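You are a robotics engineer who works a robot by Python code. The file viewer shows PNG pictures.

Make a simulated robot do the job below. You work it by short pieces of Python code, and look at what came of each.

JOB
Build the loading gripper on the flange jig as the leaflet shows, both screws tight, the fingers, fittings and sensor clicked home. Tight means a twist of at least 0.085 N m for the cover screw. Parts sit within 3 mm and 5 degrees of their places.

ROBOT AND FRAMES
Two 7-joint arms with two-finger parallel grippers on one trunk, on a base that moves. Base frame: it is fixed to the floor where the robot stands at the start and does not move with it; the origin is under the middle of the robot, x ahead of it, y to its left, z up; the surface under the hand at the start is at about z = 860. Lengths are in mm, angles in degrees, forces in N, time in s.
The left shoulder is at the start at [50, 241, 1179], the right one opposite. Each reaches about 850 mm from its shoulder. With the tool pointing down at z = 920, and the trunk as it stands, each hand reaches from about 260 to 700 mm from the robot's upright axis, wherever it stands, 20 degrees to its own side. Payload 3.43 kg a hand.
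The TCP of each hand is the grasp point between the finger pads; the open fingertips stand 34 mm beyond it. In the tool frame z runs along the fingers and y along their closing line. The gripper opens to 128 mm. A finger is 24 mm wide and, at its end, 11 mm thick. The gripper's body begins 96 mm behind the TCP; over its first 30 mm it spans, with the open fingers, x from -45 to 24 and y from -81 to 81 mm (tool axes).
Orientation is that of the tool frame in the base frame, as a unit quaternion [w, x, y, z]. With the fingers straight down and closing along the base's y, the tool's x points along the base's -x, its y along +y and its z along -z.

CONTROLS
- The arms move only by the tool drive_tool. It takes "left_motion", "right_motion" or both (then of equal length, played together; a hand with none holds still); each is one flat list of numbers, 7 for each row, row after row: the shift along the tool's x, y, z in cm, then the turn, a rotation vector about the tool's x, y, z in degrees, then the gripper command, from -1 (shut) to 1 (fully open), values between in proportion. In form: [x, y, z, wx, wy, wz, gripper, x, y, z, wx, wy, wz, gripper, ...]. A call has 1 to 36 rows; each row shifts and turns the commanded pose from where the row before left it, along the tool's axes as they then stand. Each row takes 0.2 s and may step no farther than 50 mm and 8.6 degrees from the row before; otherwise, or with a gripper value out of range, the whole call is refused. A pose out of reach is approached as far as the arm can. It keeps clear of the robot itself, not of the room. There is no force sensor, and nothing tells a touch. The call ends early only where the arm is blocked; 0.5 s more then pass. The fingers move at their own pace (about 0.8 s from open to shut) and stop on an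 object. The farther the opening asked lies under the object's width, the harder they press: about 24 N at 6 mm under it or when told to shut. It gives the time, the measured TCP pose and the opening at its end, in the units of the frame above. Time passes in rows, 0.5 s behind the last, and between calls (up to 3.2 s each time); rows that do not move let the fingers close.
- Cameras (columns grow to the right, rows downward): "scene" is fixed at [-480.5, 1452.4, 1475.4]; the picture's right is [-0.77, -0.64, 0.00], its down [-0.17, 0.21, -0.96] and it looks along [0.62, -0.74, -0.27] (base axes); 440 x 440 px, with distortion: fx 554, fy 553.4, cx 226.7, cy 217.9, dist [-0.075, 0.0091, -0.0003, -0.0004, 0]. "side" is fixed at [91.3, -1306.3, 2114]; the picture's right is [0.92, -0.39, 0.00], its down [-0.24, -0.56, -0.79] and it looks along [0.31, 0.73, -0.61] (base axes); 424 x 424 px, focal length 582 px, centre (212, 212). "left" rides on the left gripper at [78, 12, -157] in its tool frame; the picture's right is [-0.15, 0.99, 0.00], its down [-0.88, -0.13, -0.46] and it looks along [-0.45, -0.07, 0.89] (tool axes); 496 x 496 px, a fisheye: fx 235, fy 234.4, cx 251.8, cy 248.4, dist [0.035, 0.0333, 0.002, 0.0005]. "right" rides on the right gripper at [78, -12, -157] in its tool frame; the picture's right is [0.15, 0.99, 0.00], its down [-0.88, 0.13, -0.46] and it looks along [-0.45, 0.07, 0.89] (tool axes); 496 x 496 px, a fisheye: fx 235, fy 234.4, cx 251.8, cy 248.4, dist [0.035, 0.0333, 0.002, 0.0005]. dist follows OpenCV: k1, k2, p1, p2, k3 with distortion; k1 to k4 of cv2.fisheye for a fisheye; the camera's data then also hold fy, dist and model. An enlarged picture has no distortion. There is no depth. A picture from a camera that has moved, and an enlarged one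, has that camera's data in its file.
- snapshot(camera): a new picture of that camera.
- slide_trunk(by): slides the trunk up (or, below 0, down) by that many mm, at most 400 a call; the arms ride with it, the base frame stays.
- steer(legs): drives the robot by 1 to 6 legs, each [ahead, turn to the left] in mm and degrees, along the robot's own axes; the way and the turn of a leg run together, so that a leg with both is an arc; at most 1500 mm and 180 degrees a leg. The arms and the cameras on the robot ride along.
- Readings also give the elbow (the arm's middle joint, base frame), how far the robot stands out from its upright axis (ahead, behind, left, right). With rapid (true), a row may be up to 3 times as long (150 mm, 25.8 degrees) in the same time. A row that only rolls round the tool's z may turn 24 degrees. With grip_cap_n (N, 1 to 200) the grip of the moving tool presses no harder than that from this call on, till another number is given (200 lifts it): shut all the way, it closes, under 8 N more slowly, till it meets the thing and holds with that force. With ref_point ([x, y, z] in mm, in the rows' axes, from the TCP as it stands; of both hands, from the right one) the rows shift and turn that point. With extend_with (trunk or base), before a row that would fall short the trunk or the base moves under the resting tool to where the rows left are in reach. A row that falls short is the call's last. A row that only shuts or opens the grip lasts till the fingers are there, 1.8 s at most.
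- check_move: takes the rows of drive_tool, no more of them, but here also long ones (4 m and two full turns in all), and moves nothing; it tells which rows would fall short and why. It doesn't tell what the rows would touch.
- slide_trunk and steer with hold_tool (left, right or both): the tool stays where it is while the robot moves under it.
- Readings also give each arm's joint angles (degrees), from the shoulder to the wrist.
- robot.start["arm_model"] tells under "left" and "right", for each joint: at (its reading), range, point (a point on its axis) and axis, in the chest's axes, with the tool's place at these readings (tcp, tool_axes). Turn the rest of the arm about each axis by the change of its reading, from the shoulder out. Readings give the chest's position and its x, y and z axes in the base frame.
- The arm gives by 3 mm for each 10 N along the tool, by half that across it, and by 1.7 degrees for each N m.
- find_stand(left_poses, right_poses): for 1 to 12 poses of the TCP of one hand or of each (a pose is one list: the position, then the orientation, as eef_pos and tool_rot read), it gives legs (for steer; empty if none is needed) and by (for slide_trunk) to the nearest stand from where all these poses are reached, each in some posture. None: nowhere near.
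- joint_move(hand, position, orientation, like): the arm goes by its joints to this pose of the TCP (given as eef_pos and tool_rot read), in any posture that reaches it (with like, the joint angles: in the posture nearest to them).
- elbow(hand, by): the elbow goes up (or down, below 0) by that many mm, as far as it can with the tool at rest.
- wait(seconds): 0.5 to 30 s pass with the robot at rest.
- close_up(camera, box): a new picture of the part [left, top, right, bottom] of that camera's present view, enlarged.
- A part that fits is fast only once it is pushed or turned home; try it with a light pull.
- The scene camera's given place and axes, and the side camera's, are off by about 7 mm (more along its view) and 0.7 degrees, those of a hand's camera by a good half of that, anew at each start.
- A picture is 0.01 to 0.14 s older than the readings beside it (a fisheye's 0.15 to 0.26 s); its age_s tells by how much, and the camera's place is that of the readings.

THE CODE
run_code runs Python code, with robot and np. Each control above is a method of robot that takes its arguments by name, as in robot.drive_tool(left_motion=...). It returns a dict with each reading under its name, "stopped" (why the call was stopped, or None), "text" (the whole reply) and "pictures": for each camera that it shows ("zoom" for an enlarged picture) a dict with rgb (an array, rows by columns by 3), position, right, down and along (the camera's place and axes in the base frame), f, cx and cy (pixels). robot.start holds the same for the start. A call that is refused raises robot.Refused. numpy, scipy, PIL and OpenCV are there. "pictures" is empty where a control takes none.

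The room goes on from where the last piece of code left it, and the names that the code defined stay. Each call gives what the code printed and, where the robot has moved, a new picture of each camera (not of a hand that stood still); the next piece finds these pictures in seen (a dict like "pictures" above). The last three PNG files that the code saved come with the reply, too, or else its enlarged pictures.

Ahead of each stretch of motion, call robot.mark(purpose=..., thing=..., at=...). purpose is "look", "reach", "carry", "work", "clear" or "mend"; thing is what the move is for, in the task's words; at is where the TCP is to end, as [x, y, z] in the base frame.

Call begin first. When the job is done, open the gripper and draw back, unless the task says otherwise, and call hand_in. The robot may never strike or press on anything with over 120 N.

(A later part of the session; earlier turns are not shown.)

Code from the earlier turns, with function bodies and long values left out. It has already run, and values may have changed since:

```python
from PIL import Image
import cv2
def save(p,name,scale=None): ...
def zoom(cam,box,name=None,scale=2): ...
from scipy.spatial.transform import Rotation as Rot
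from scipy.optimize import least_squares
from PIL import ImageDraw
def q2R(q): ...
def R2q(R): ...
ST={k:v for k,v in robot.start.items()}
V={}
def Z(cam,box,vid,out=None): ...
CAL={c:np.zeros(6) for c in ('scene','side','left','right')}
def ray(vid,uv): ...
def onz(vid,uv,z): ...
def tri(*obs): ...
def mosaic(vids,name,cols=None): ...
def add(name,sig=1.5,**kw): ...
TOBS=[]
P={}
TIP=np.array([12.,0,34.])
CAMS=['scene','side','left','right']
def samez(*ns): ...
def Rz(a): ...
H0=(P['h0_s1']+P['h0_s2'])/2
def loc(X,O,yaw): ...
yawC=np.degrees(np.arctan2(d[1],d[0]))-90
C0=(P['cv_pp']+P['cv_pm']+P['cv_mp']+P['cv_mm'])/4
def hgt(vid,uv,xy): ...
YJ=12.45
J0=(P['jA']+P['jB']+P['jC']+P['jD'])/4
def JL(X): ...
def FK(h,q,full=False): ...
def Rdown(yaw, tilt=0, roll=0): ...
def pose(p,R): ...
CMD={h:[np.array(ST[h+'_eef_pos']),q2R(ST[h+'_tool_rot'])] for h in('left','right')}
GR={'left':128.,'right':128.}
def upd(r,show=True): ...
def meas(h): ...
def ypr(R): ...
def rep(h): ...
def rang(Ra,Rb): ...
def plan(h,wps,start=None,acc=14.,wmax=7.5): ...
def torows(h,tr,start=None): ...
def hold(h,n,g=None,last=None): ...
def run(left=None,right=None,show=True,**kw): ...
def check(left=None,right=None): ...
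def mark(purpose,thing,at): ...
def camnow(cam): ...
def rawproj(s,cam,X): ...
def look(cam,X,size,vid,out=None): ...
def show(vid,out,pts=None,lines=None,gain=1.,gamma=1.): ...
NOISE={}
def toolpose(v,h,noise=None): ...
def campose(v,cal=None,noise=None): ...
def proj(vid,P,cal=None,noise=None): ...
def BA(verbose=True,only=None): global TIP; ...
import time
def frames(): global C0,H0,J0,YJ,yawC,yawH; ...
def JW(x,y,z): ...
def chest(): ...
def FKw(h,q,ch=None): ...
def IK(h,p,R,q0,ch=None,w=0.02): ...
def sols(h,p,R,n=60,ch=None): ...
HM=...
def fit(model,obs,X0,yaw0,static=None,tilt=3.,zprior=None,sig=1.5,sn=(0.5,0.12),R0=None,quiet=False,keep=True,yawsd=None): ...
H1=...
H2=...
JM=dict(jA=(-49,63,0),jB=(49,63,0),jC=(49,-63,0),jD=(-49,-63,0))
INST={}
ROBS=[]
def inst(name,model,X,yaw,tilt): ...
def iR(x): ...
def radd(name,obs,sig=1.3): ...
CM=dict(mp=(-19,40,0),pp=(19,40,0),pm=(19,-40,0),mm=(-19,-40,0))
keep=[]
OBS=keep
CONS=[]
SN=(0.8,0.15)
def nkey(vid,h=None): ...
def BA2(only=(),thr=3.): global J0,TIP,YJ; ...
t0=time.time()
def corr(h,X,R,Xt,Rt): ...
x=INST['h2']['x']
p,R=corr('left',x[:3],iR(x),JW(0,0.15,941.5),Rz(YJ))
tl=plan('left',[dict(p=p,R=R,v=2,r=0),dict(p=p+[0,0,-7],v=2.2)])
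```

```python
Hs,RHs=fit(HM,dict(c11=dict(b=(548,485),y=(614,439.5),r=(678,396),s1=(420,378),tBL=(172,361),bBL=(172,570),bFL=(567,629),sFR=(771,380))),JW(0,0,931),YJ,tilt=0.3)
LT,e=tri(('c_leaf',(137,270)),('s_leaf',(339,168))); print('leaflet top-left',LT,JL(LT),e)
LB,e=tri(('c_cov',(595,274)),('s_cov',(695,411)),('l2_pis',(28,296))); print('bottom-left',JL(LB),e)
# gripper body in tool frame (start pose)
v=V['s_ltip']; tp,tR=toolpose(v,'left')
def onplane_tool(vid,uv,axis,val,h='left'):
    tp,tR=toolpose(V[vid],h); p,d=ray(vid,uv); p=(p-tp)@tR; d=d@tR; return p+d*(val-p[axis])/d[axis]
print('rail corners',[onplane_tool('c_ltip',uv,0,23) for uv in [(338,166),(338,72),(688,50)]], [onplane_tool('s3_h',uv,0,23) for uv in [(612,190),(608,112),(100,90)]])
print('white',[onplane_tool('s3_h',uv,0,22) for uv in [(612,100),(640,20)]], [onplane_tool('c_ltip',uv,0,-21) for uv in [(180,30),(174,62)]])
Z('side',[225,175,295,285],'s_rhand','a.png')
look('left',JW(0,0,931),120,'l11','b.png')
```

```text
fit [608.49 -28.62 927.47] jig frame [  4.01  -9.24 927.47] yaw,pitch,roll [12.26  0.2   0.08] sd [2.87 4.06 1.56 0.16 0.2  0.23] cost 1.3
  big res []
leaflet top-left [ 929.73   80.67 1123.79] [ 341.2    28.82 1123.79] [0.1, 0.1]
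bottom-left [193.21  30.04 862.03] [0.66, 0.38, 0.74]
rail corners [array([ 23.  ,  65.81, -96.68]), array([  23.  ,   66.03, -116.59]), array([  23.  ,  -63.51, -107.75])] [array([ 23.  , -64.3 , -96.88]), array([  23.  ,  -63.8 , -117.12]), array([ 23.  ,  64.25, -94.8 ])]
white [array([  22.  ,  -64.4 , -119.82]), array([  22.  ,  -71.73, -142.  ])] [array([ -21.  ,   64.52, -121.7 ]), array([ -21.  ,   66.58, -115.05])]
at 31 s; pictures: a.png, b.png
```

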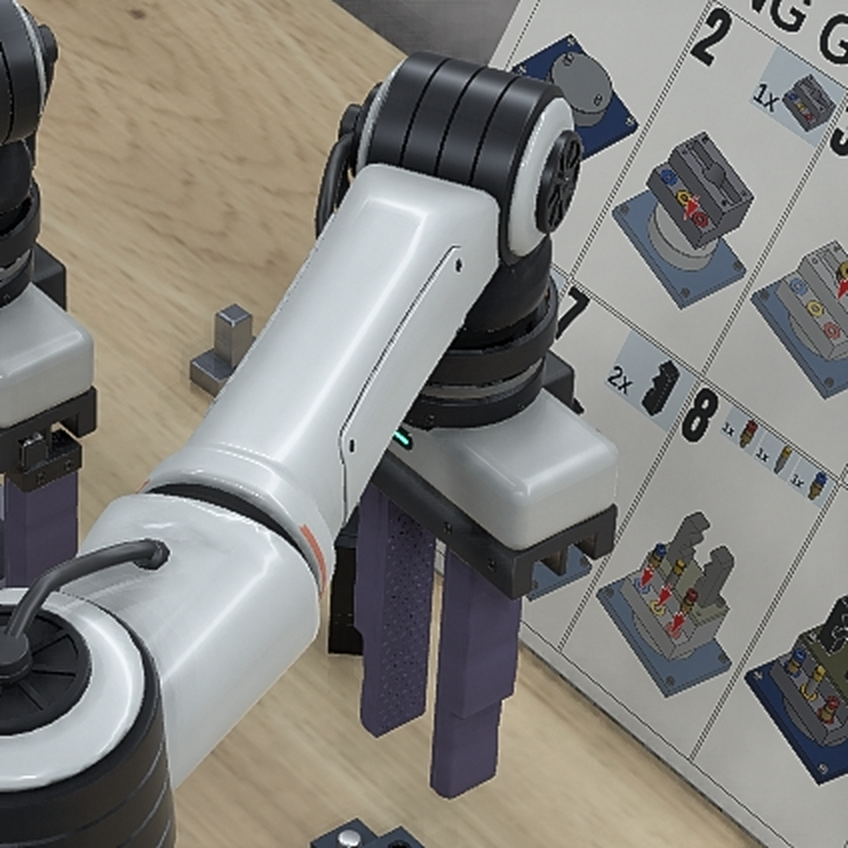

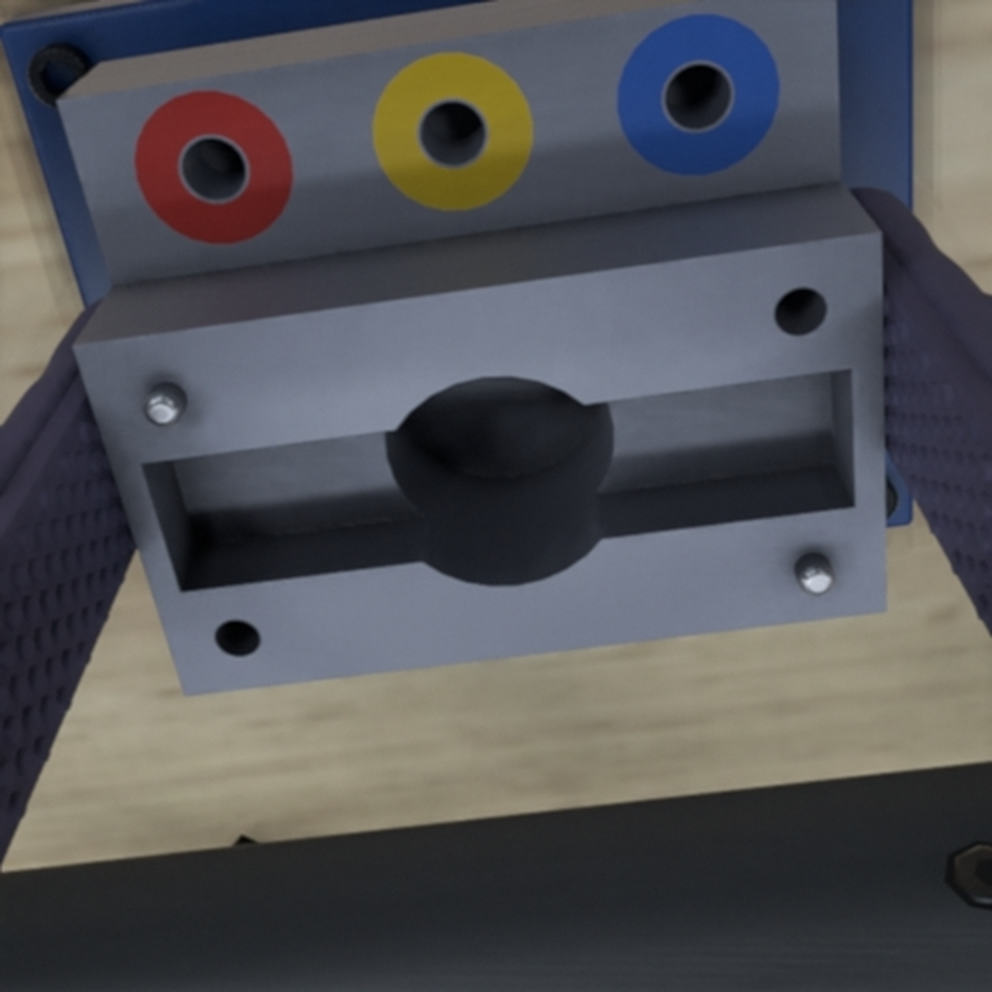

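```python
def tcp_from_tip(tip,R): return np.asarray(tip,float)-34*R[:,2]
def body_pts(p,R):
    pts=[[x,y,z] for x in(-24,0,24) for y in(-72,72) for z in(-96,-120,-150)]+[[-45,y,z] for y in(-35,35) for z in(-110,-170)]+[[x,y,-160] for x in(60,105) for y in(-35,35)]+[[45*np.cos(a),45*np.sin(a),z] for a in np.linspace(0,6.28,9) for z in(-180,-236,-270)]+[[x,y,z] for x in(-12,12) for y in(-35,35) for z in (34,-30)]
    return p+np.array(pts,float)@R.T
def leaf_clear(tr):
    m=1e9;a=np.array([193.,860]);b=np.array([341.,1124])
    for p,R,g in tr:
        L=JL(body_pts(p,R)); xz=L[:,[0,2]]; t=np.clip((xz-a)@(b-a)/((b-a)@(b-a)),0,1); d=np.linalg.norm(xz-a-t[:,None]*(b-a),axis=1)
        behind=(xz[:,0]>a[0]+(xz[:,1]-860)*148/264)&(xz[:,1]<1124); d[behind]=0
        m=min(m,np.hypot(d,np.maximum(L[:,1]-30,0)).min())
    return round(m,1)
RP=Rdown(YJ-35,16); pis=P['pis']; print(pis,JL(pis))
gP=tcp_from_tip([pis[0],pis[1],877.5],RP); p0=CMD['left'][0]
tl=hold('left',3,g=118); GR['left']=118.
tl+=plan('left',[dict(p=p0+[0,0,58],v=25,r=15),dict(p=JW(110,125,1000),R=Rdown(YJ-15,6),g=60,r=50),dict(p=gP+Rz(YJ-35)@[-14,0,50],R=RP,g=36,r=25),dict(p=gP,v=14)])
GR['left']=0.
print('leaflet clearance',leaf_clear(tl)); r=check(left=tl)
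if 'every row' in r['text'] and leaf_clear(tl)>12:
    mark('clear','housing',p0); run(left=tl[:3],show=False); mark('reach','piston',gP); run(left=tl[3:])
    look('left',[pis[0],pis[1],878],80,'l12','a.png'); look('right',JW(-5,0,915),170,'r12','b.png'); look('scene',JW(-5,0,905),170,'c12','c.png')
```

```text
[905.77 146.52 887.82] [331.87  98.27 887.82]
leaflet clearance 16.6
21 rows: every row is in reach
left t 36.1 p [896.5 150.9 910.7] ypr [-22.62  15.92   0.14] w 36.6 meas-cmd [-0.62  0.77  0.52] [0.15 0.02 0.07] q [79.9, 22.1, -74.6, 40.4, 74.6, -74.5, 1.8]
at 36 s; pictures: scene, left, side, a.png, b.png, c.png
```

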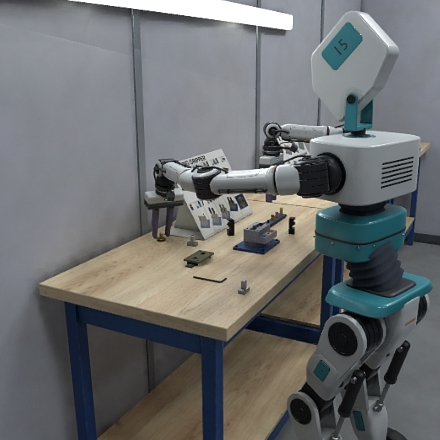

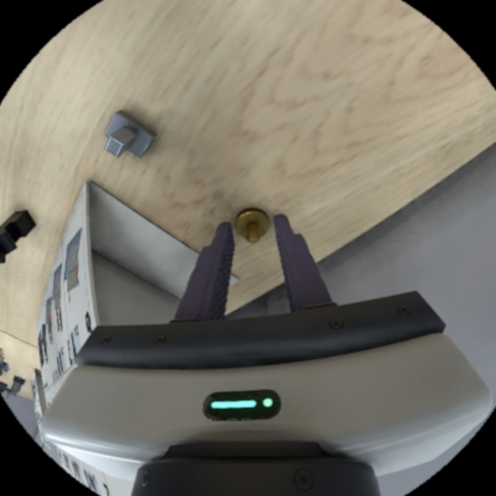

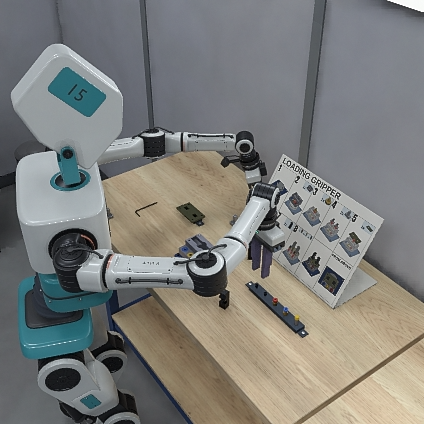

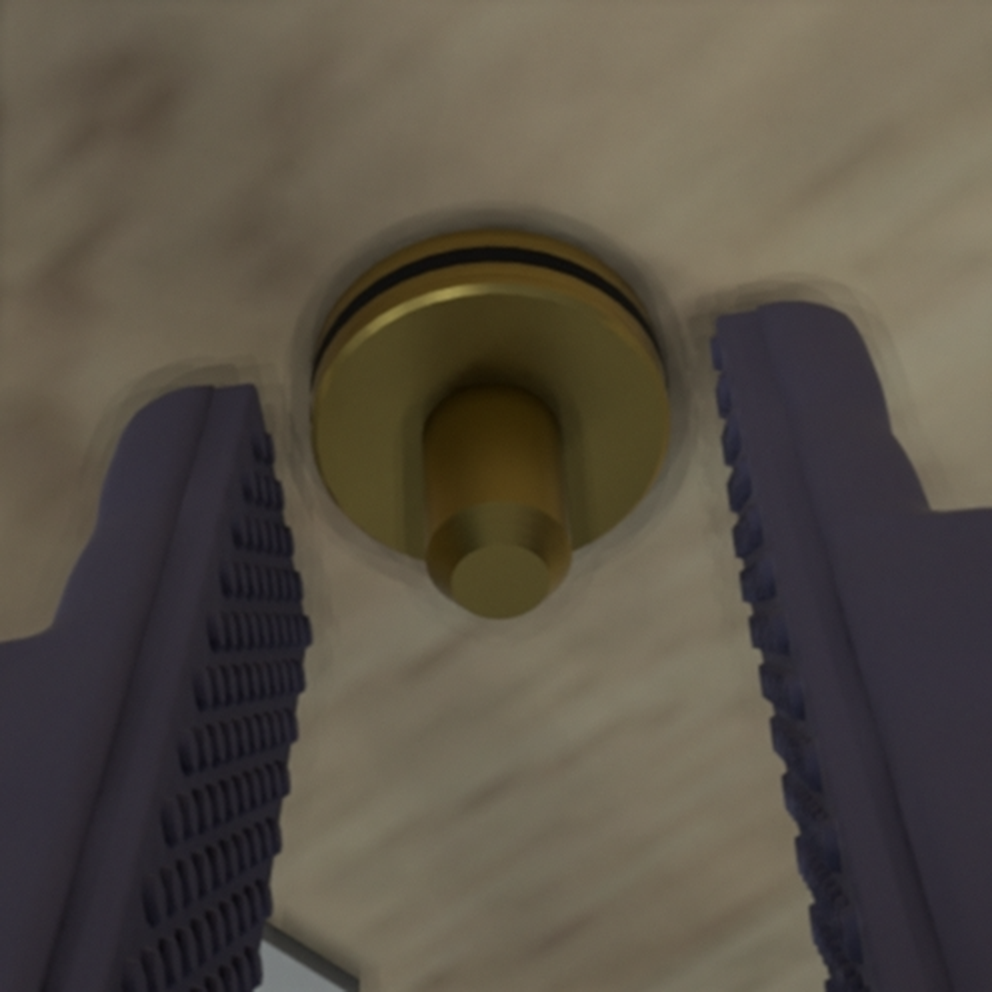

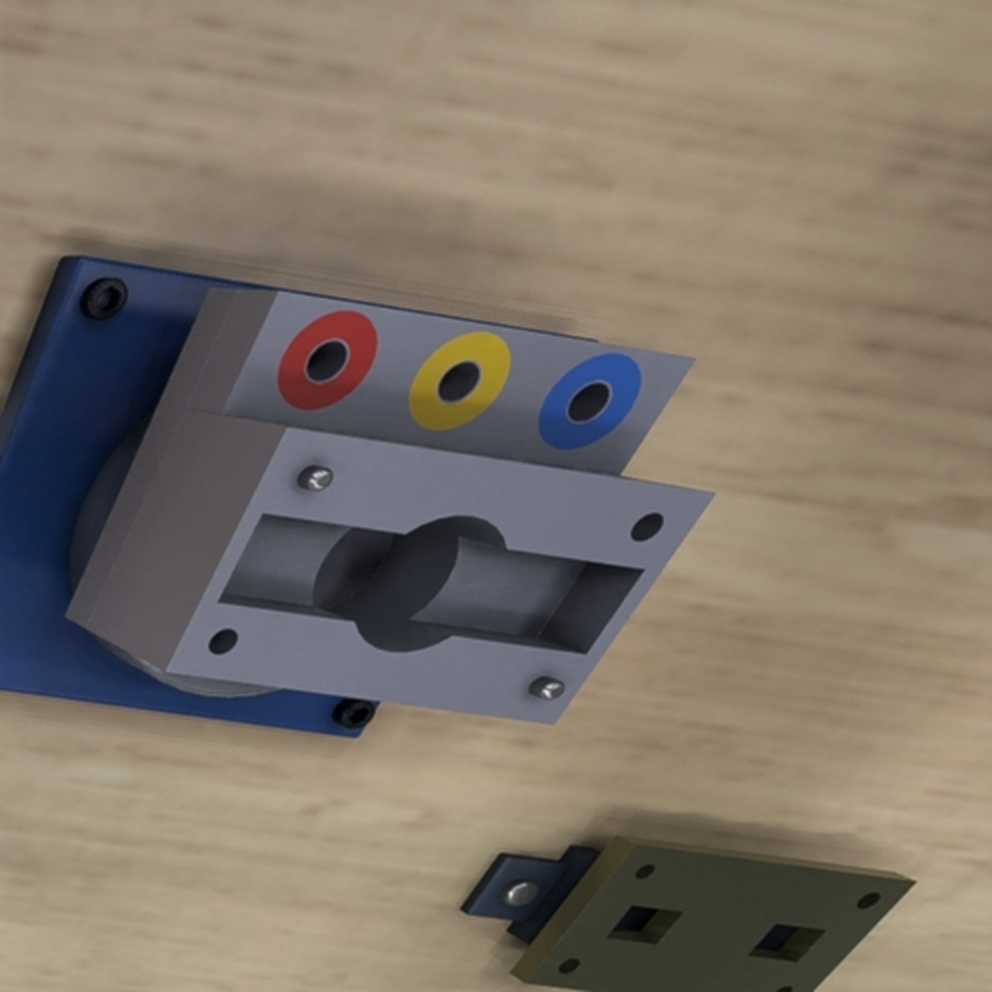

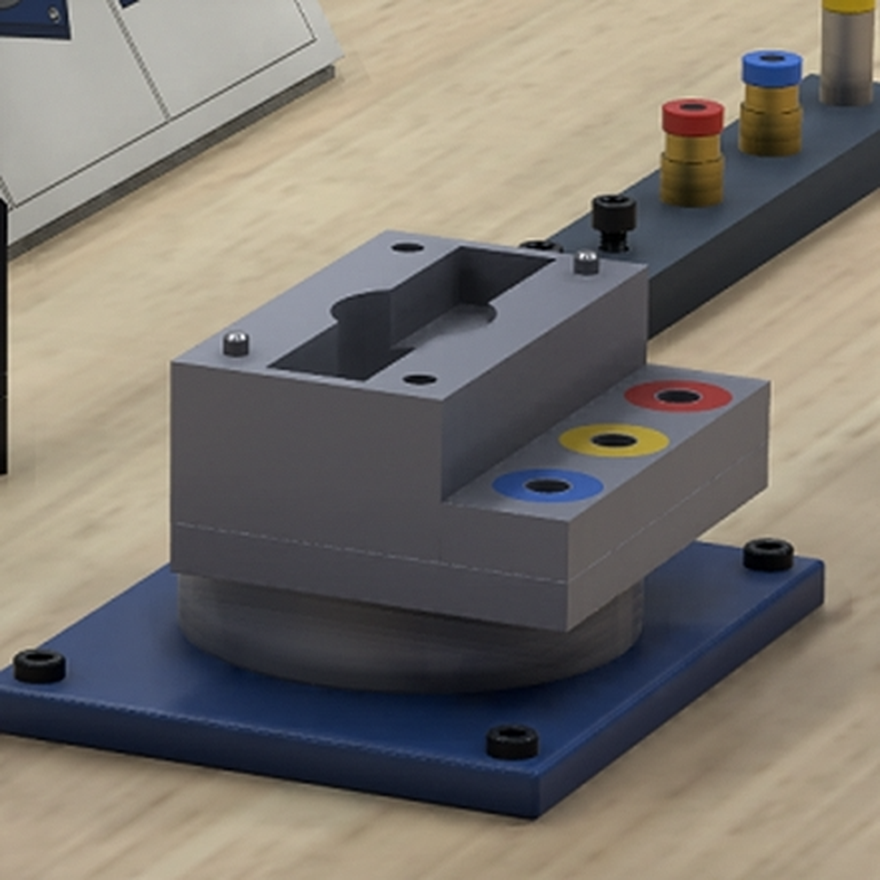

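```python
inst('hs',HM,JW(0,0,931),YJ,0.05)
radd('hs',dict(r12=dict(b=(590,401.5),y=(460.5,381.5),r=(328,360),s1=(647.5,527),s2=(223.5,641.5),sFL=(696,358),tFL=(715,492),tBL=(554,724),uFL=(644,569),uBL=(587,654),uFR=(262,514),uBR=(218,602)),
  c12=dict(b=(548,485.5),y=(613.5,440),r=(678,396.5),s1=(420,379),s2=(407,247),tBL=(171,362),bBL=(172,571),bFL=(567,631),sFR=(771,380),uBL=(267,367),uFL=(363,380),uFR=(557,258)),
  l11=dict(b=(698.5,95),y=(453,132),r=(213.5,167.5),s1=(801,311),s2=(237.5,638),uFR=(141,464),uBR=(181,591),uFL=(852,369),uBL=(854,506))))
radd('jig',dict(r12=dict(jD=(107,297),jB=(358,712))),1.8)
radd('c0',dict(r12=dict(mm=(645,871),mp=(869,900),pm=(569,966))))
add('pis',2.5,l12=(500,581))
for h,vid,sx,sy,uv in [('left','l12',1,-1,(255,385)),('left','l12',1,1,(717,316))]: TOBS.append((h,sx,sy,vid,np.array(uv,float),4.0))
BA2(['hs','pis','c0'],thr=4)
tp,tR=toolpose(V['l12'],'left'); print('rod top in tool',(P['pis']-tp)@tR)
look('left',[782,115,878],70,'l12j','a.png')
look('scene',[782,115,878],70,'c12j','b.png')
look('scene',[392,326,878],70,'c12k','c.png')
```

```text
cost 81.2 n 562 TIP [11.57  0.83 33.91] jig [602.58 -20.35 871.73   0.    -0.    12.33]
scene [-6.82 -0.35 -4.66 -0.08  0.39  0.23]
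side [-2.49  0.03  4.58  0.05  0.15  0.2 ]
left [-0.29 -2.22  0.81 -0.08 -0.4   0.19]
right [ 1.42 -1.   -2.33  0.18  0.04  0.24]
('left', 9.6) [ 0.63  0.52 -0.67  0.03  0.02 -0.01]
('left', 13.4) [-0.71 -0.2  -0.15 -0.02  0.05  0.02]
('left', 19.7) [ 0.28  0.34  0.74 -0.01 -0.01 -0.  ]
('left', 28.7) [-1.33  1.    0.82 -0.16 -0.17 -0.01]
('left', 30.6) [-0.16 -0.73 -0.37  0.02  0.01 -0.05]
('left', 36.1) [-0.22  0.13 -0.22  0.    0.    0.  ]
('right', 9.6) [ 1.26 -0.05  0.46  0.06 -0.05 -0.15]
('right', 28.7) [ 0.56  0.17 -1.16 -0.05 -0.02 -0.01]
('right', 36.1) [ 1.   -0.58  0.24  0.01  0.    0.04]
hs [602.84 -20.51 930.42  -0.01   0.01  12.42] jig frame [  0.21  -0.21 930.42] dyaw 0.09
pis [906.12 146.37 887.88] jig frame [332.14  98.05 887.88]
c0 [658.5  217.2  876.66   0.    -0.    12.29] jig frame [105.36 220.13 876.66] dyaw -0.04
  res tip l3_h [ 5.08 -1.45]
  res tip l6 [ 2.36 -4.74]
  res tip l6 [ 7.07 -2.9 ]
  res tip l12 [-9.58  5.48]
  res tip l12 [-4.53  5.76]
rod top in tool [-4.26 -0.57 24.72]
at 36 s; pictures: a.png, b.png, c.png
```

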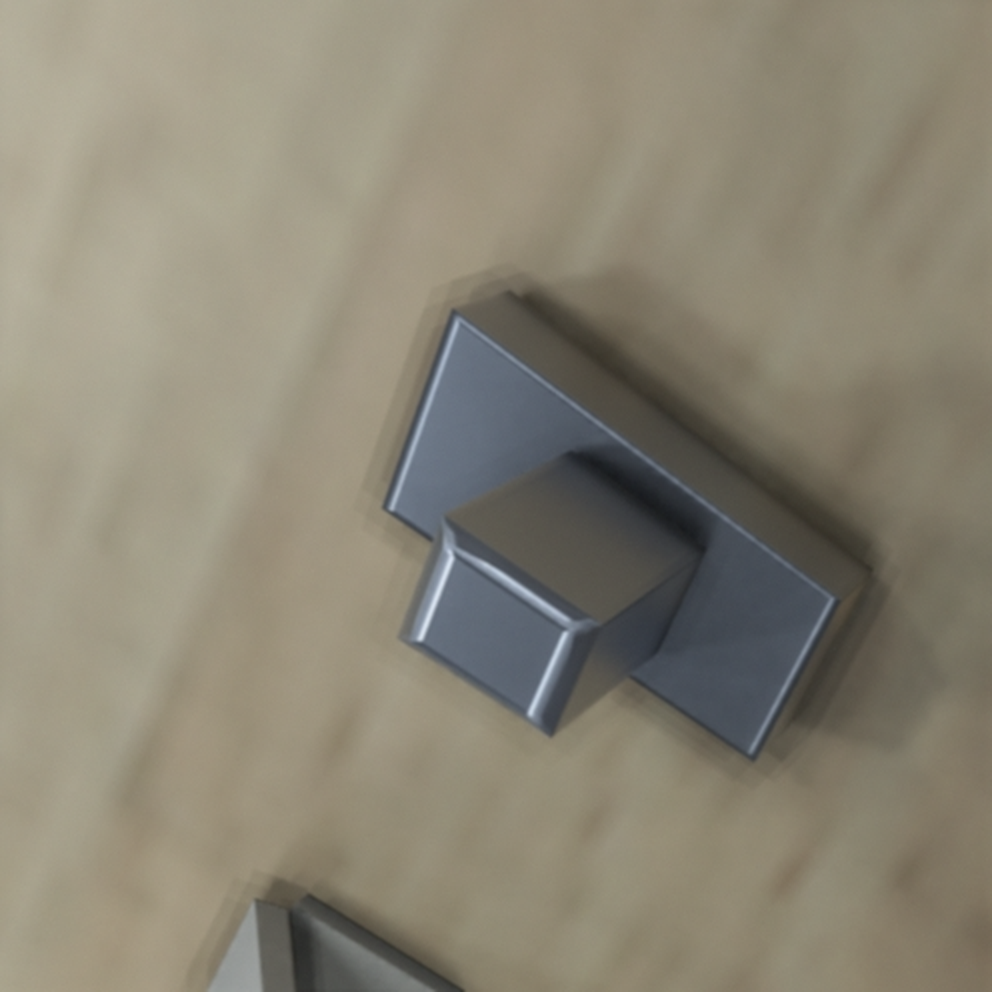

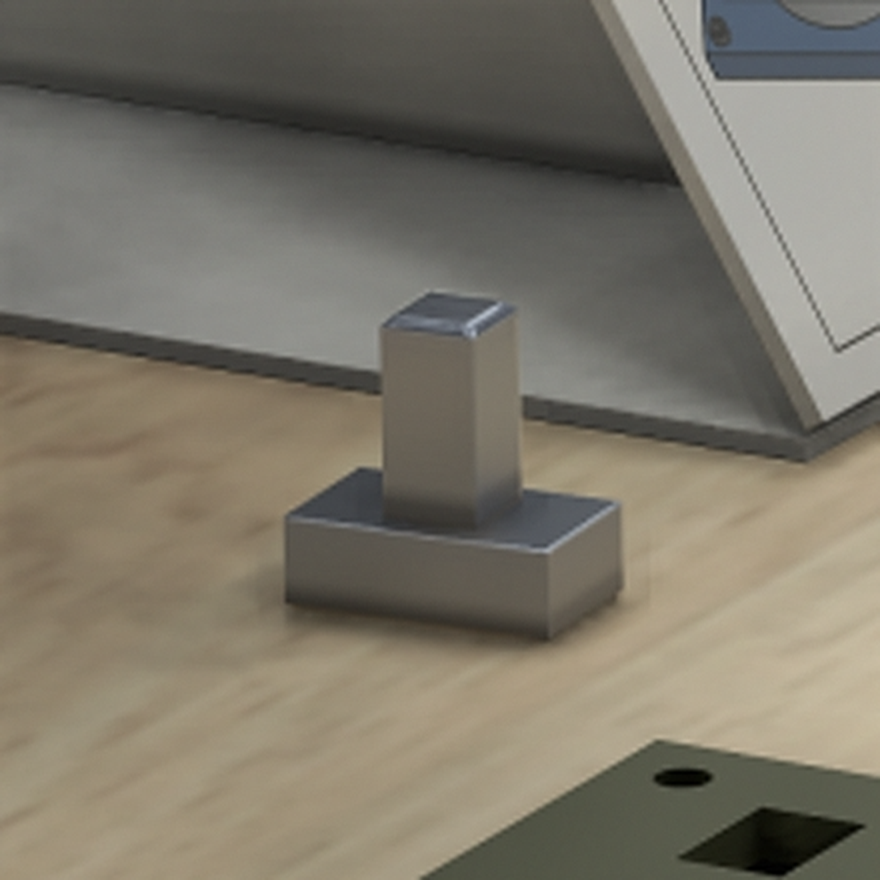

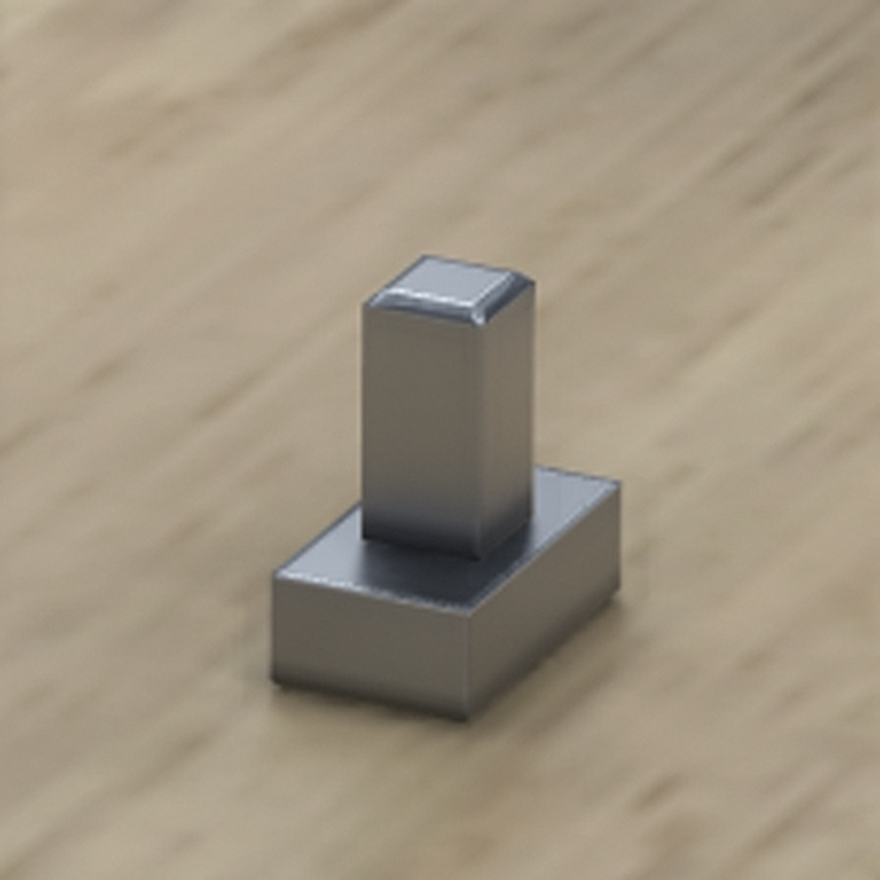

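```python
xs=INST['hs']['x'].copy(); HS=xs[:3].copy(); YH=xs[5]
def HW(x,y,z): return HS+Rz(YH)@np.array([x,y,z],float)
def HL(X): return (np.asarray(X,float)-HS)@Rz(YH)
mark('reach','piston',CMD['left'][0]); run(left=hold('left',1,g=0))
R1=Rdown(YJ-10,16); off=np.array([-4.26,0,24.72]); tgt=HW(0,0,28.6+4)-R1@off
p0=CMD['left'][0]
tl=plan('left',[dict(p=p0+[0,0,10],v=8,r=4),dict(p=p0+Rz(YJ-35)@[-25,0,62],v=25,r=25),dict(p=JW(120,125,1005),R=Rdown(YJ-22,16),v=34,r=50),dict(p=tgt+[0,0,22],R=R1,v=34,r=15),dict(p=tgt,v=8)],acc=9)
print(leaf_clear(tl)); r=check(left=tl)
if 'every row' in r['text'] and 8<ST['left_grip_width']<14:
    mark('carry','piston',tgt); run(left=tl)
    look('left',HW(-8,0,0),110,'l13','a.png'); look('right',HW(0,0,5),100,'r13','b.png'); look('scene',HW(0,0,10),100,'c13','c.png')
```

```text
left t 36.9 p [896.6 151.1 910.6] ypr [-22.62  15.92   0.14] w 10.8 meas-cmd [-0.52  0.97  0.42] [0.15 0.02 0.07] q [80.0, 22.1, -74.6, 40.4, 74.6, -74.5, 1.8]
16.6
20 rows: every row is in reach
left t 41.3 p [591.1 -19.9 985.9] ypr [ 2.43 15.87  0.01] w 10.8 meas-cmd [-0.84  1.06  0.29] [0.   0.13 0.1 ] q [89.0, 20.8, -83.6, 113.9, 75.9, -99.2, 100.8]
at 41 s; pictures: scene, left, side, a.png, b.png, c.png
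```

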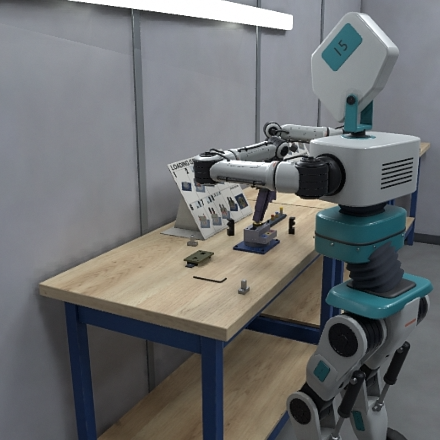

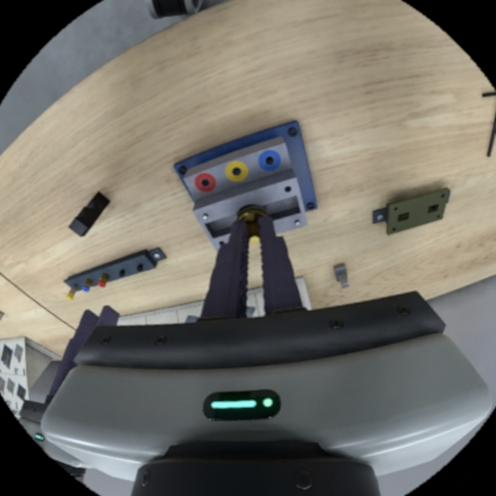

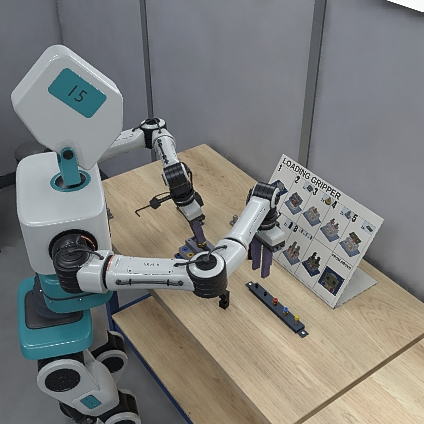

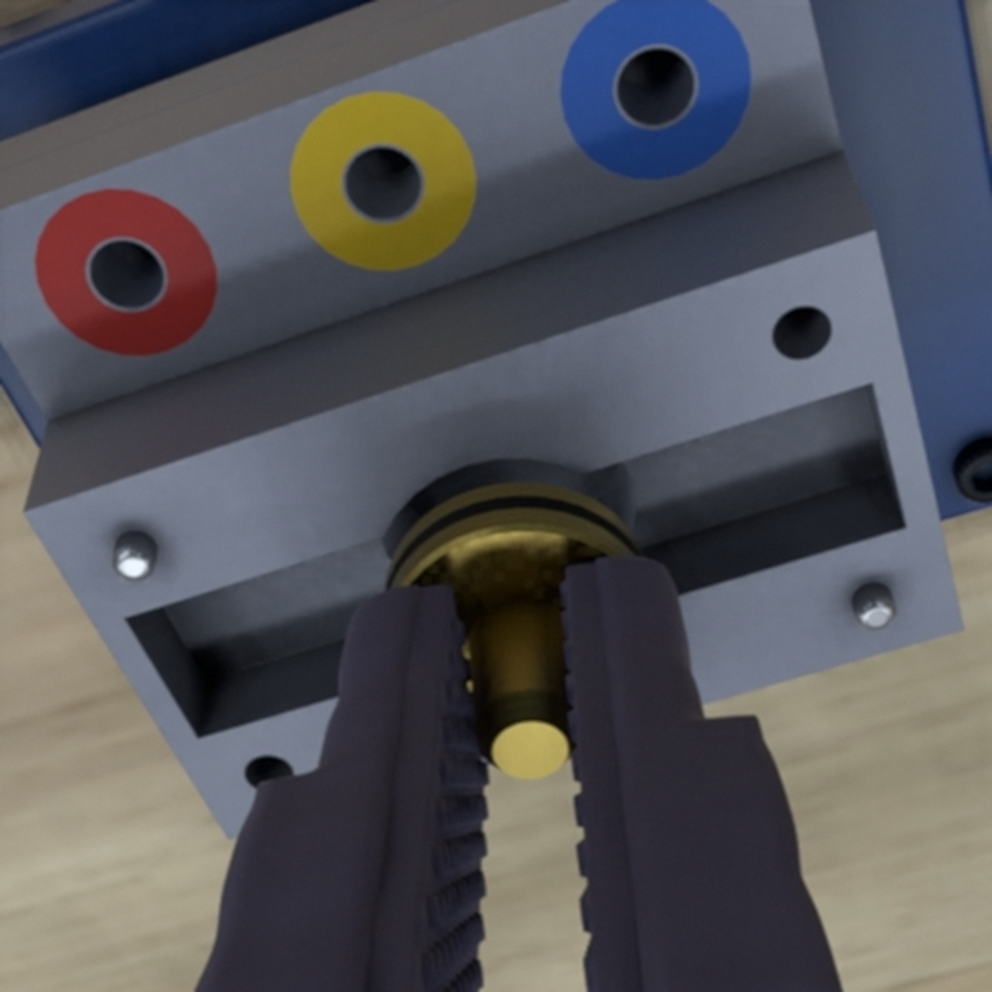

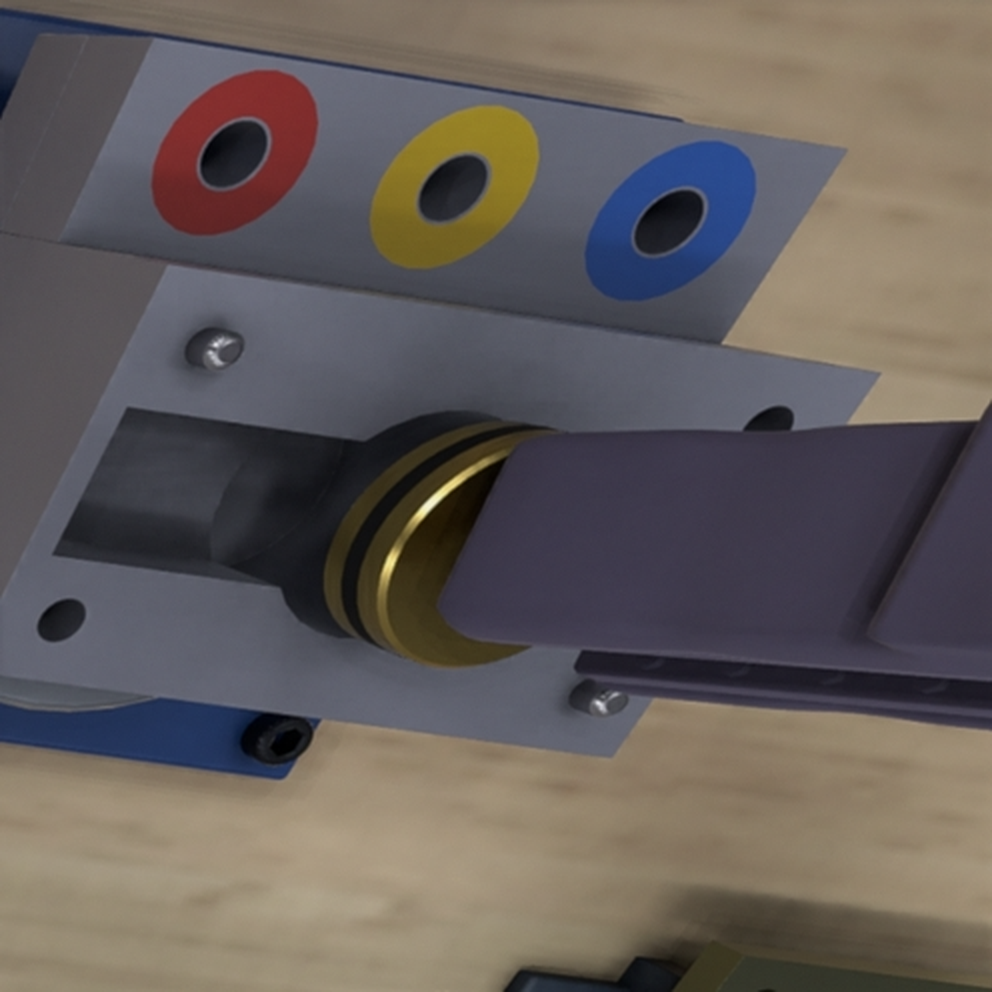

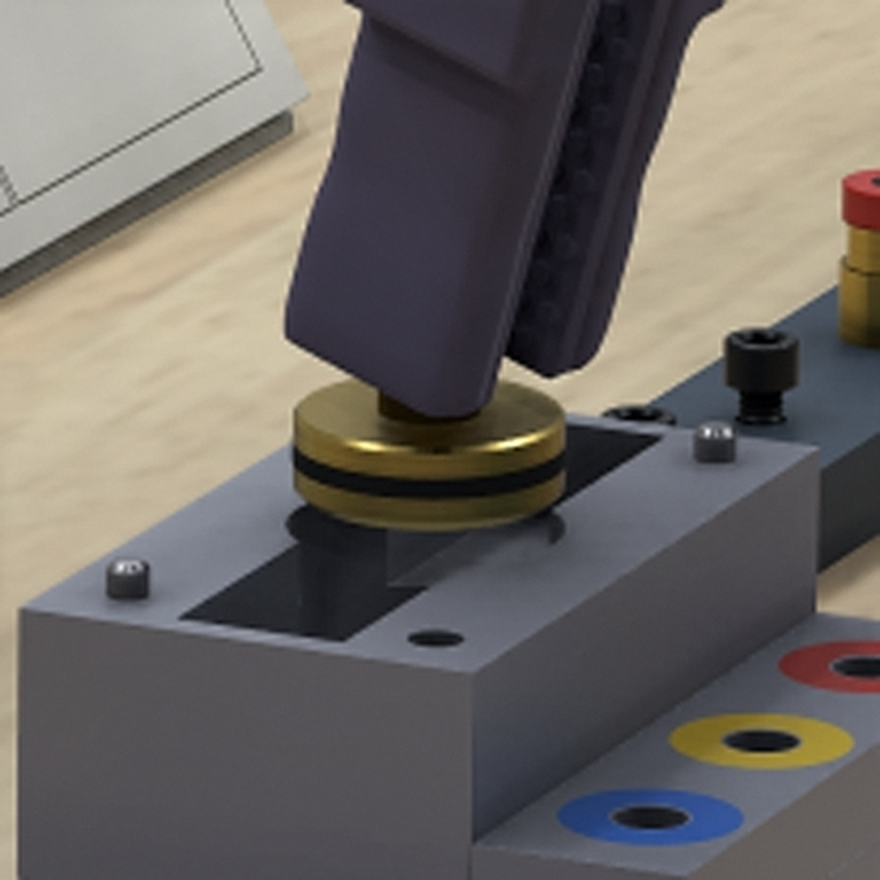

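```python
from scipy.ndimage import map_coordinates, gaussian_filter
def seg(a,b,step=2.,trim=0.8):
    a=np.array(a,float);b=np.array(b,float);L=np.linalg.norm(b-a);t=(b-a)/L
    s=np.linspace(trim,L-trim,max(2,int(L/step))); return np.hstack([a+s[:,None]*t,np.tile(t,(len(s),1))])
def poly(pts,step=2.,closed=True,trim=0.8):
    n=len(pts); return np.vstack([seg(pts[i],pts[(i+1)%n],step,trim) for i in range(n if closed else n-1)])
def circ(c,r,n=24,a0=0,a1=360):
    a=np.radians(np.linspace(a0,a1,n,endpoint=False)+ (a1-a0)/n/2); return np.stack([c[0]+r*np.cos(a),c[1]+r*np.sin(a),np.full(n,float(c[2])),-np.sin(a),np.cos(a),0*a],1)
def rect(x0,x1,y0,y1,z,step=2.): return poly([(x0,y0,z),(x1,y0,z),(x1,y1,z),(x0,y1,z)],step)
def xf(E,p,R): return np.hstack([E[:,:3]@R.T+p,E[:,3:]@R.T])
def handboxes(v,m=1.2):
    out=[]
    for h in('left','right'):
        p,R=toolpose(v,h); w=v[h+'_w']/2
        for s in(1,-1):
            for t,z0,z1 in((11.5,-2,34),(18,-97,1)):
                y=sorted([s*(w-0.2),s*(w+t+m)]); out.append((p,R,np.array([-12-m,y[0],z0]),np.array([12+m,y[1],z1+m])))
        out.append((p,R,np.array([-25,-72,-150.]),np.array([25,72,-94.])))
    return out
def visible(vid,X,boxes,eps=0.6):
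    c,_=campose(V[vid]); ok=np.ones(len(X),bool)
    for p,R,lo,hi in boxes:
        o=(X-p)@R; d=(c-X)@R; L=np.linalg.norm(d,axis=1,keepdims=True); d=d/L; d[np.abs(d)<1e-9]=1e-9
        t1=(lo-o)/d;t2=(hi-o)/d; tn=np.minimum(t1,t2).max(1); tf=np.maximum(t1,t2).min(1)
        ok&=~((tf>np.maximum(tn,0)+eps)&(tn<L[:,0]))
    return ok
def img(vid):
    v=V[vid]
    if 'g' not in v: v['g']=[gaussian_filter(np.sqrt(v['rgb'][...,k].astype(float)+4)*16,0.9) for k in range(3)]
    return v['g']
def pxmm(vid,X): v=V[vid]; return 2*v['f']/((np.asarray(X)-campose(v)[0])@campose(v)[1][:,2])
def snap(vid,E,rng_mm,thr=1.6):
    uv=proj(vid,E[:,:3]); t=proj(vid,E[:,:3]+0.2*E[:,3:])-uv; t/=np.linalg.norm(t,axis=1,keepdims=True)+1e-9; n=np.stack([-t[:,1],t[:,0]],1)
    rg=max(3,rng_mm*pxmm(vid,E[:,:3].mean(0))); s=np.arange(-rg-1,rg+1.01,0.5); G=img(vid); W=G[0].shape[0]*2
    prof=0
    for a in(-2,0,2):
        Q=(uv[:,None]+a*t[:,None]+s[None,:,None]*n[:,None])/2-0.5
        prof=prof+np.stack([map_coordinates(g,[Q[...,1],Q[...,0]],order=3 if False else 1,mode='nearest') for g in G],-1)/3
    prof=gaussian_filter(prof,(0,1.5,0),mode='nearest')
    g=np.linalg.norm(np.gradient(prof,0.5,axis=1),axis=2)
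    pk=np.zeros_like(g,bool); pk[:,2:-2]=(g[:,2:-2]>=g[:,1:-3])&(g[:,2:-2]>g[:,3:-1])
    sc=np.where(pk,g*np.exp(-0.5*(s/rg/0.9)**2),0); k=sc.argmax(1); i=np.arange(len(k)); k=np.clip(k,1,len(s)-2)
    den=g[i,k-1]-2*g[i,k]+g[i,k+1]; off=s[k]+0.5*np.clip(0.5*(g[i,k-1]-g[i,k+1])/np.where(np.abs(den)<1e-9,-1,den),-1,1)
    ok=(sc[i,k]>0)&(g[i,k]>thr)&(uv.min(1)>rg+3)&(uv.max(1)<W-rg-3)
    return ok,uv+off[:,None]*n,n
RING=10.
def housing_edges(top=True):
    E=[circ((-42,y,-20),RING,40) for y in(32,0,-32)]+[poly([(-28,50,-20),(-54,50,-20),(-54,-50,-20),(-28,-50,-20)],3,False),poly([(28,50,-42),(-54,50,-42),(-54,-50,-42),(28,-50,-42)],4)]
    E+=[seg((x,y,-42),(x,y,z),3) for x,z in((28,0),(-54,-20)) for y in(50,-50)]+[seg((-28,y,-20),(-28,y,0),3) for y in(50,-50)]
    if top:
        E+=[rect(-28,28,-50,50,0,3),circ((-19,40,0),3.2,12),circ((19,-40,0),3.2,12),circ((0,0,0),16,10,-45,45),circ((0,0,0),16,10,135,225)]
        E+=[poly([(-10,s*13,0),(-10,s*46,0),(10,s*46,0),(10,s*13,0)],2.5,False) for s in(1,-1)]
    return np.vstack(E)
def hbox(lo,hi): return (HS,Rz(YH),np.array(lo,float),np.array(hi,float))
HBOX=lambda:[hbox((-27.8,-49.8,-42),(27.8,49.8,-0.2)),hbox((-53.8,-49.8,-42),(-27,49.8,-20.2))]
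FIX={}  # per-view pose fix: vid -> 6 numbers about the housing centre
def campose(v,cal=None,noise=None):
    c=(cal or CAL)[v['cam']]; p=v['position']+v['R']@c[:3]; R=v['R']@Rot.from_rotvec(np.radians(c[3:])).as_matrix()
    n=(NOISE if noise is None else noise).get((v['cam'],v['t']))
    if n is not None:
        D=Rot.from_rotvec(np.radians(n[3:])).as_matrix(); o=v[v['cam']+'_p'] if v['cam'] in('left','right') else HS; p=o+n[:3]+D@(p-o); R=D@R
    return p,R
DBG={}
def reg(vids,E=None,boxes=None,rngs=(2.5,1.2,0.6,0.45),quiet=False):
    """register the camera (at that time) to known world edges"""
    if isinstance(vids,str): vids=[vids]
    E=xf(housing_edges(),HS,Rz(YH)) if E is None else E; v=V[vids[0]]; key=(v['cam'],v['t']); hand=v['cam'] in('left','right')
    sd=np.r_[[1.]*3,[0.15]*3] if hand else np.r_[[0.5]*3,[0.01]*3]
    NOISE.setdefault(key,np.zeros(6))
    for rg in rngs:
        D=[]
        for vid in vids:
            Ev=E[visible(vid,E[:,:3],handboxes(V[vid])+(HBOX() if boxes is None else boxes))]
            ok,q,n=snap(vid,Ev,rg); D.append((vid,Ev[ok,:3],q[ok],n[ok],pxmm(vid,Ev[:,:3].mean(0)))); DBG[vid]=(Ev[ok,:3],q[ok])
        def res(x): return np.concatenate([((proj(vid,X,None,{key:x})-q)*n).sum(1)/k/max(0.08,rg/5) for vid,X,q,n,k in D]+[3*x/sd])
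        s=least_squares(res,NOISE[key],loss='cauchy',f_scale=1.5); NOISE[key]=s.x
    r=s.fun[:-6]*max(0.08,rg/5)
    if not quiet: print('reg',vids,s.x,'n',len(r),'med mm',np.median(np.abs(r)).round(3))
def efit(vids,model,X0,R0,boxes=(),rngs=(1.5,0.8,0.45,0.35),tilt=2.,yawsd=3.,zsd=5.,own=None,quiet=False,thr=1.6,margin=0.6):
    """model(campos in object frame)->edges in object frame. own: boxes (lo,hi) in object frame"""
    x=np.zeros(6); pose_=lambda x:(X0+x[:3],Rot.from_rotvec(np.radians(x[3:])).as_matrix()@R0)
    for rg in rngs:
        D=[]; p,R=pose_(x)
        for vid in vids:
            Eo=model((campose(V[vid])[0]-p)@R); Ew=xf(Eo,p,R)
            m=visible(vid,Ew[:,:3],handboxes(V[vid],margin)+list(boxes)+[(p,R,np.array(lo,float),np.array(hi,float)) for lo,hi in (own or [])]); Eo=Eo[m];Ew=Ew[m]
            if len(Eo)==0: continue
            ok,q,n=snap(vid,Ew,rg,thr); D.append((vid,Eo[ok,:3],q[ok],n[ok],pxmm(vid,p))); DBG[vid]=(Ew[ok,:3],q[ok])
        def res(x):
            p,R=pose_(x); return np.concatenate([((proj(vid,X@R.T+p)-q)*n).sum(1)/k/max(0.08,rg/5) for vid,X,q,n,k in D]+[2*x/np.array([5,5,zsd,tilt,tilt,yawsd])])
        s=least_squares(res,x,loss='cauchy',f_scale=1.5); x=s.x
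    p,R=pose_(x); sd=2*np.sqrt(np.diag(np.linalg.inv(s.jac.T@s.jac))); r=s.fun[:-6]*max(0.08,rg/5)
    for vid,X,q,n,k in D: DBG[vid]=(X@R.T+p,q)
    if not quiet: print('efit',p,'H frame',HL(p),'dyaw,pitch,roll',Rot.from_matrix(Rz(YH).T@R).as_euler('ZYX',degrees=True),'sd',sd,'n',[len(d[1]) for d in D],'med',np.median(np.abs(r)).round(3))
    return p,R
def dbg(vids,out,X=None,size=None,gamma=0.75,px=520):
    ims=[]
    for vid in vids:
        im=(V[vid]['rgb']/255.)**gamma; W=im.shape[0]*2
        if X is not None: c=proj(vid,X); hw=size*pxmm(vid,X)/2
        else: c=np.array([W/2,W/2]); hw=W/2
        k=px/(2*hw); M=np.float32([[2*k,0,k*(1-(c[0]-hw))-0.5],[0,2*k,k*(1-(c[1]-hw))-0.5]])
        im=Image.fromarray((cv2.warpAffine(im,M,(px,px),flags=cv2.INTER_CUBIC).clip(0,1)*255).astype(np.uint8)); d=ImageDraw.Draw(im)
        if vid in DBG and len(DBG[vid][0]):
            for a in (DBG[vid][1]-(c-hw))*k-0.5: d.point(tuple(a),fill=(255,0,0)); d.point((a[0]+1,a[1]),fill=(255,0,0))
            for a in (proj(vid,DBG[vid][0])-(c-hw))*k-0.5: d.ellipse([a[0]-1,a[1]-1,a[0]+1,a[1]+1],fill=(0,255,0))
        ims.append(np.array(im))
    Image.fromarray(np.hstack(ims)).save(out)
print('ring',np.linalg.norm(onz('l11',(373,132),910.4)-onz('l11',(534,132),910.4))/2, 'port',np.linalg.norm(onz('l11',(421,132),910.4)-onz('l11',(486,132),910.4))/2,'hole',np.linalg.norm(onz('l11',(775,312),930.4)-onz('l11',(827,310),930.4))/2)
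pbox=[hbox((-17,-17,3),(17,17,14))]
for v in('l13','r13','c13'): reg(v,boxes=HBOX()+pbox)
dbg(['l13','r13','c13'],'a.png')
def cylm(items):
    # items: ('ring',z,r) near half ; ('far',z,r) far half ; ('full',z,r) ; ('sil',z0,z1,r)
    def f(c):
        a=np.degrees(np.arctan2(c[1],c[0])); E=[]
        for it in items:
            if it[0]=='ring': E.append(circ((0,0,it[1]),it[2],max(8,int(it[2]*2)),a-78,a+78))
            if it[0]=='far': E.append(circ((0,0,it[1]),it[2],max(8,int(it[2]*2)),a+100,a+260))
            if it[0]=='full': E.append(circ((0,0,it[1]),it[2],max(16,int(it[2]*4))))
            if it[0]=='sil':
                b=np.degrees(np.arccos(min(1,it[3]/np.linalg.norm(c[:2]))))
                for s in(b,-b): u=it[3]*np.array([np.cos(np.radians(a+s)),np.sin(np.radians(a+s))]); E.append(seg((*u,it[1]),(*u,it[2]),0.8,0.3))
        return np.vstack(E)
    return f
PM=cylm([('ring',3.6,15.7),('ring',6.4,15.7),('sil',1,9,15.65),('full',29,3.7)])
Xp,Rp=efit(['l13','r13','c13'],PM,HW(0,0,3.6),Rz(YH),yawsd=0.01,rngs=(1.2,0.8,0.45,0.35))
dbg(['l13','r13','c13'],'b.png',Xp+[0,0,10],50)
```

```text
ring 10.504148773583738 port 4.2408052899922195 hole 3.180186542717458
reg ['l13'] [ 0.35  0.71  0.16  0.01  0.04 -0.56] n 307 med mm 0.115
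reg ['r13'] [ 0.23 -0.22 -1.64 -0.15  0.41  0.  ] n 324 med mm 0.132
reg ['c13'] [-0.15 -0.06  0.08  0.    0.   -0.  ] n 288 med mm 0.079
efit [602.2  -20.17 933.95] H frame [-0.55  0.47  3.53] dyaw,pitch,roll [0.02 0.72 2.87] sd [0.07 0.12 0.05 0.32 0.32 0.01] n [62, 75, 82] med 0.174
at 41 s; pictures: a.png, b.png
```

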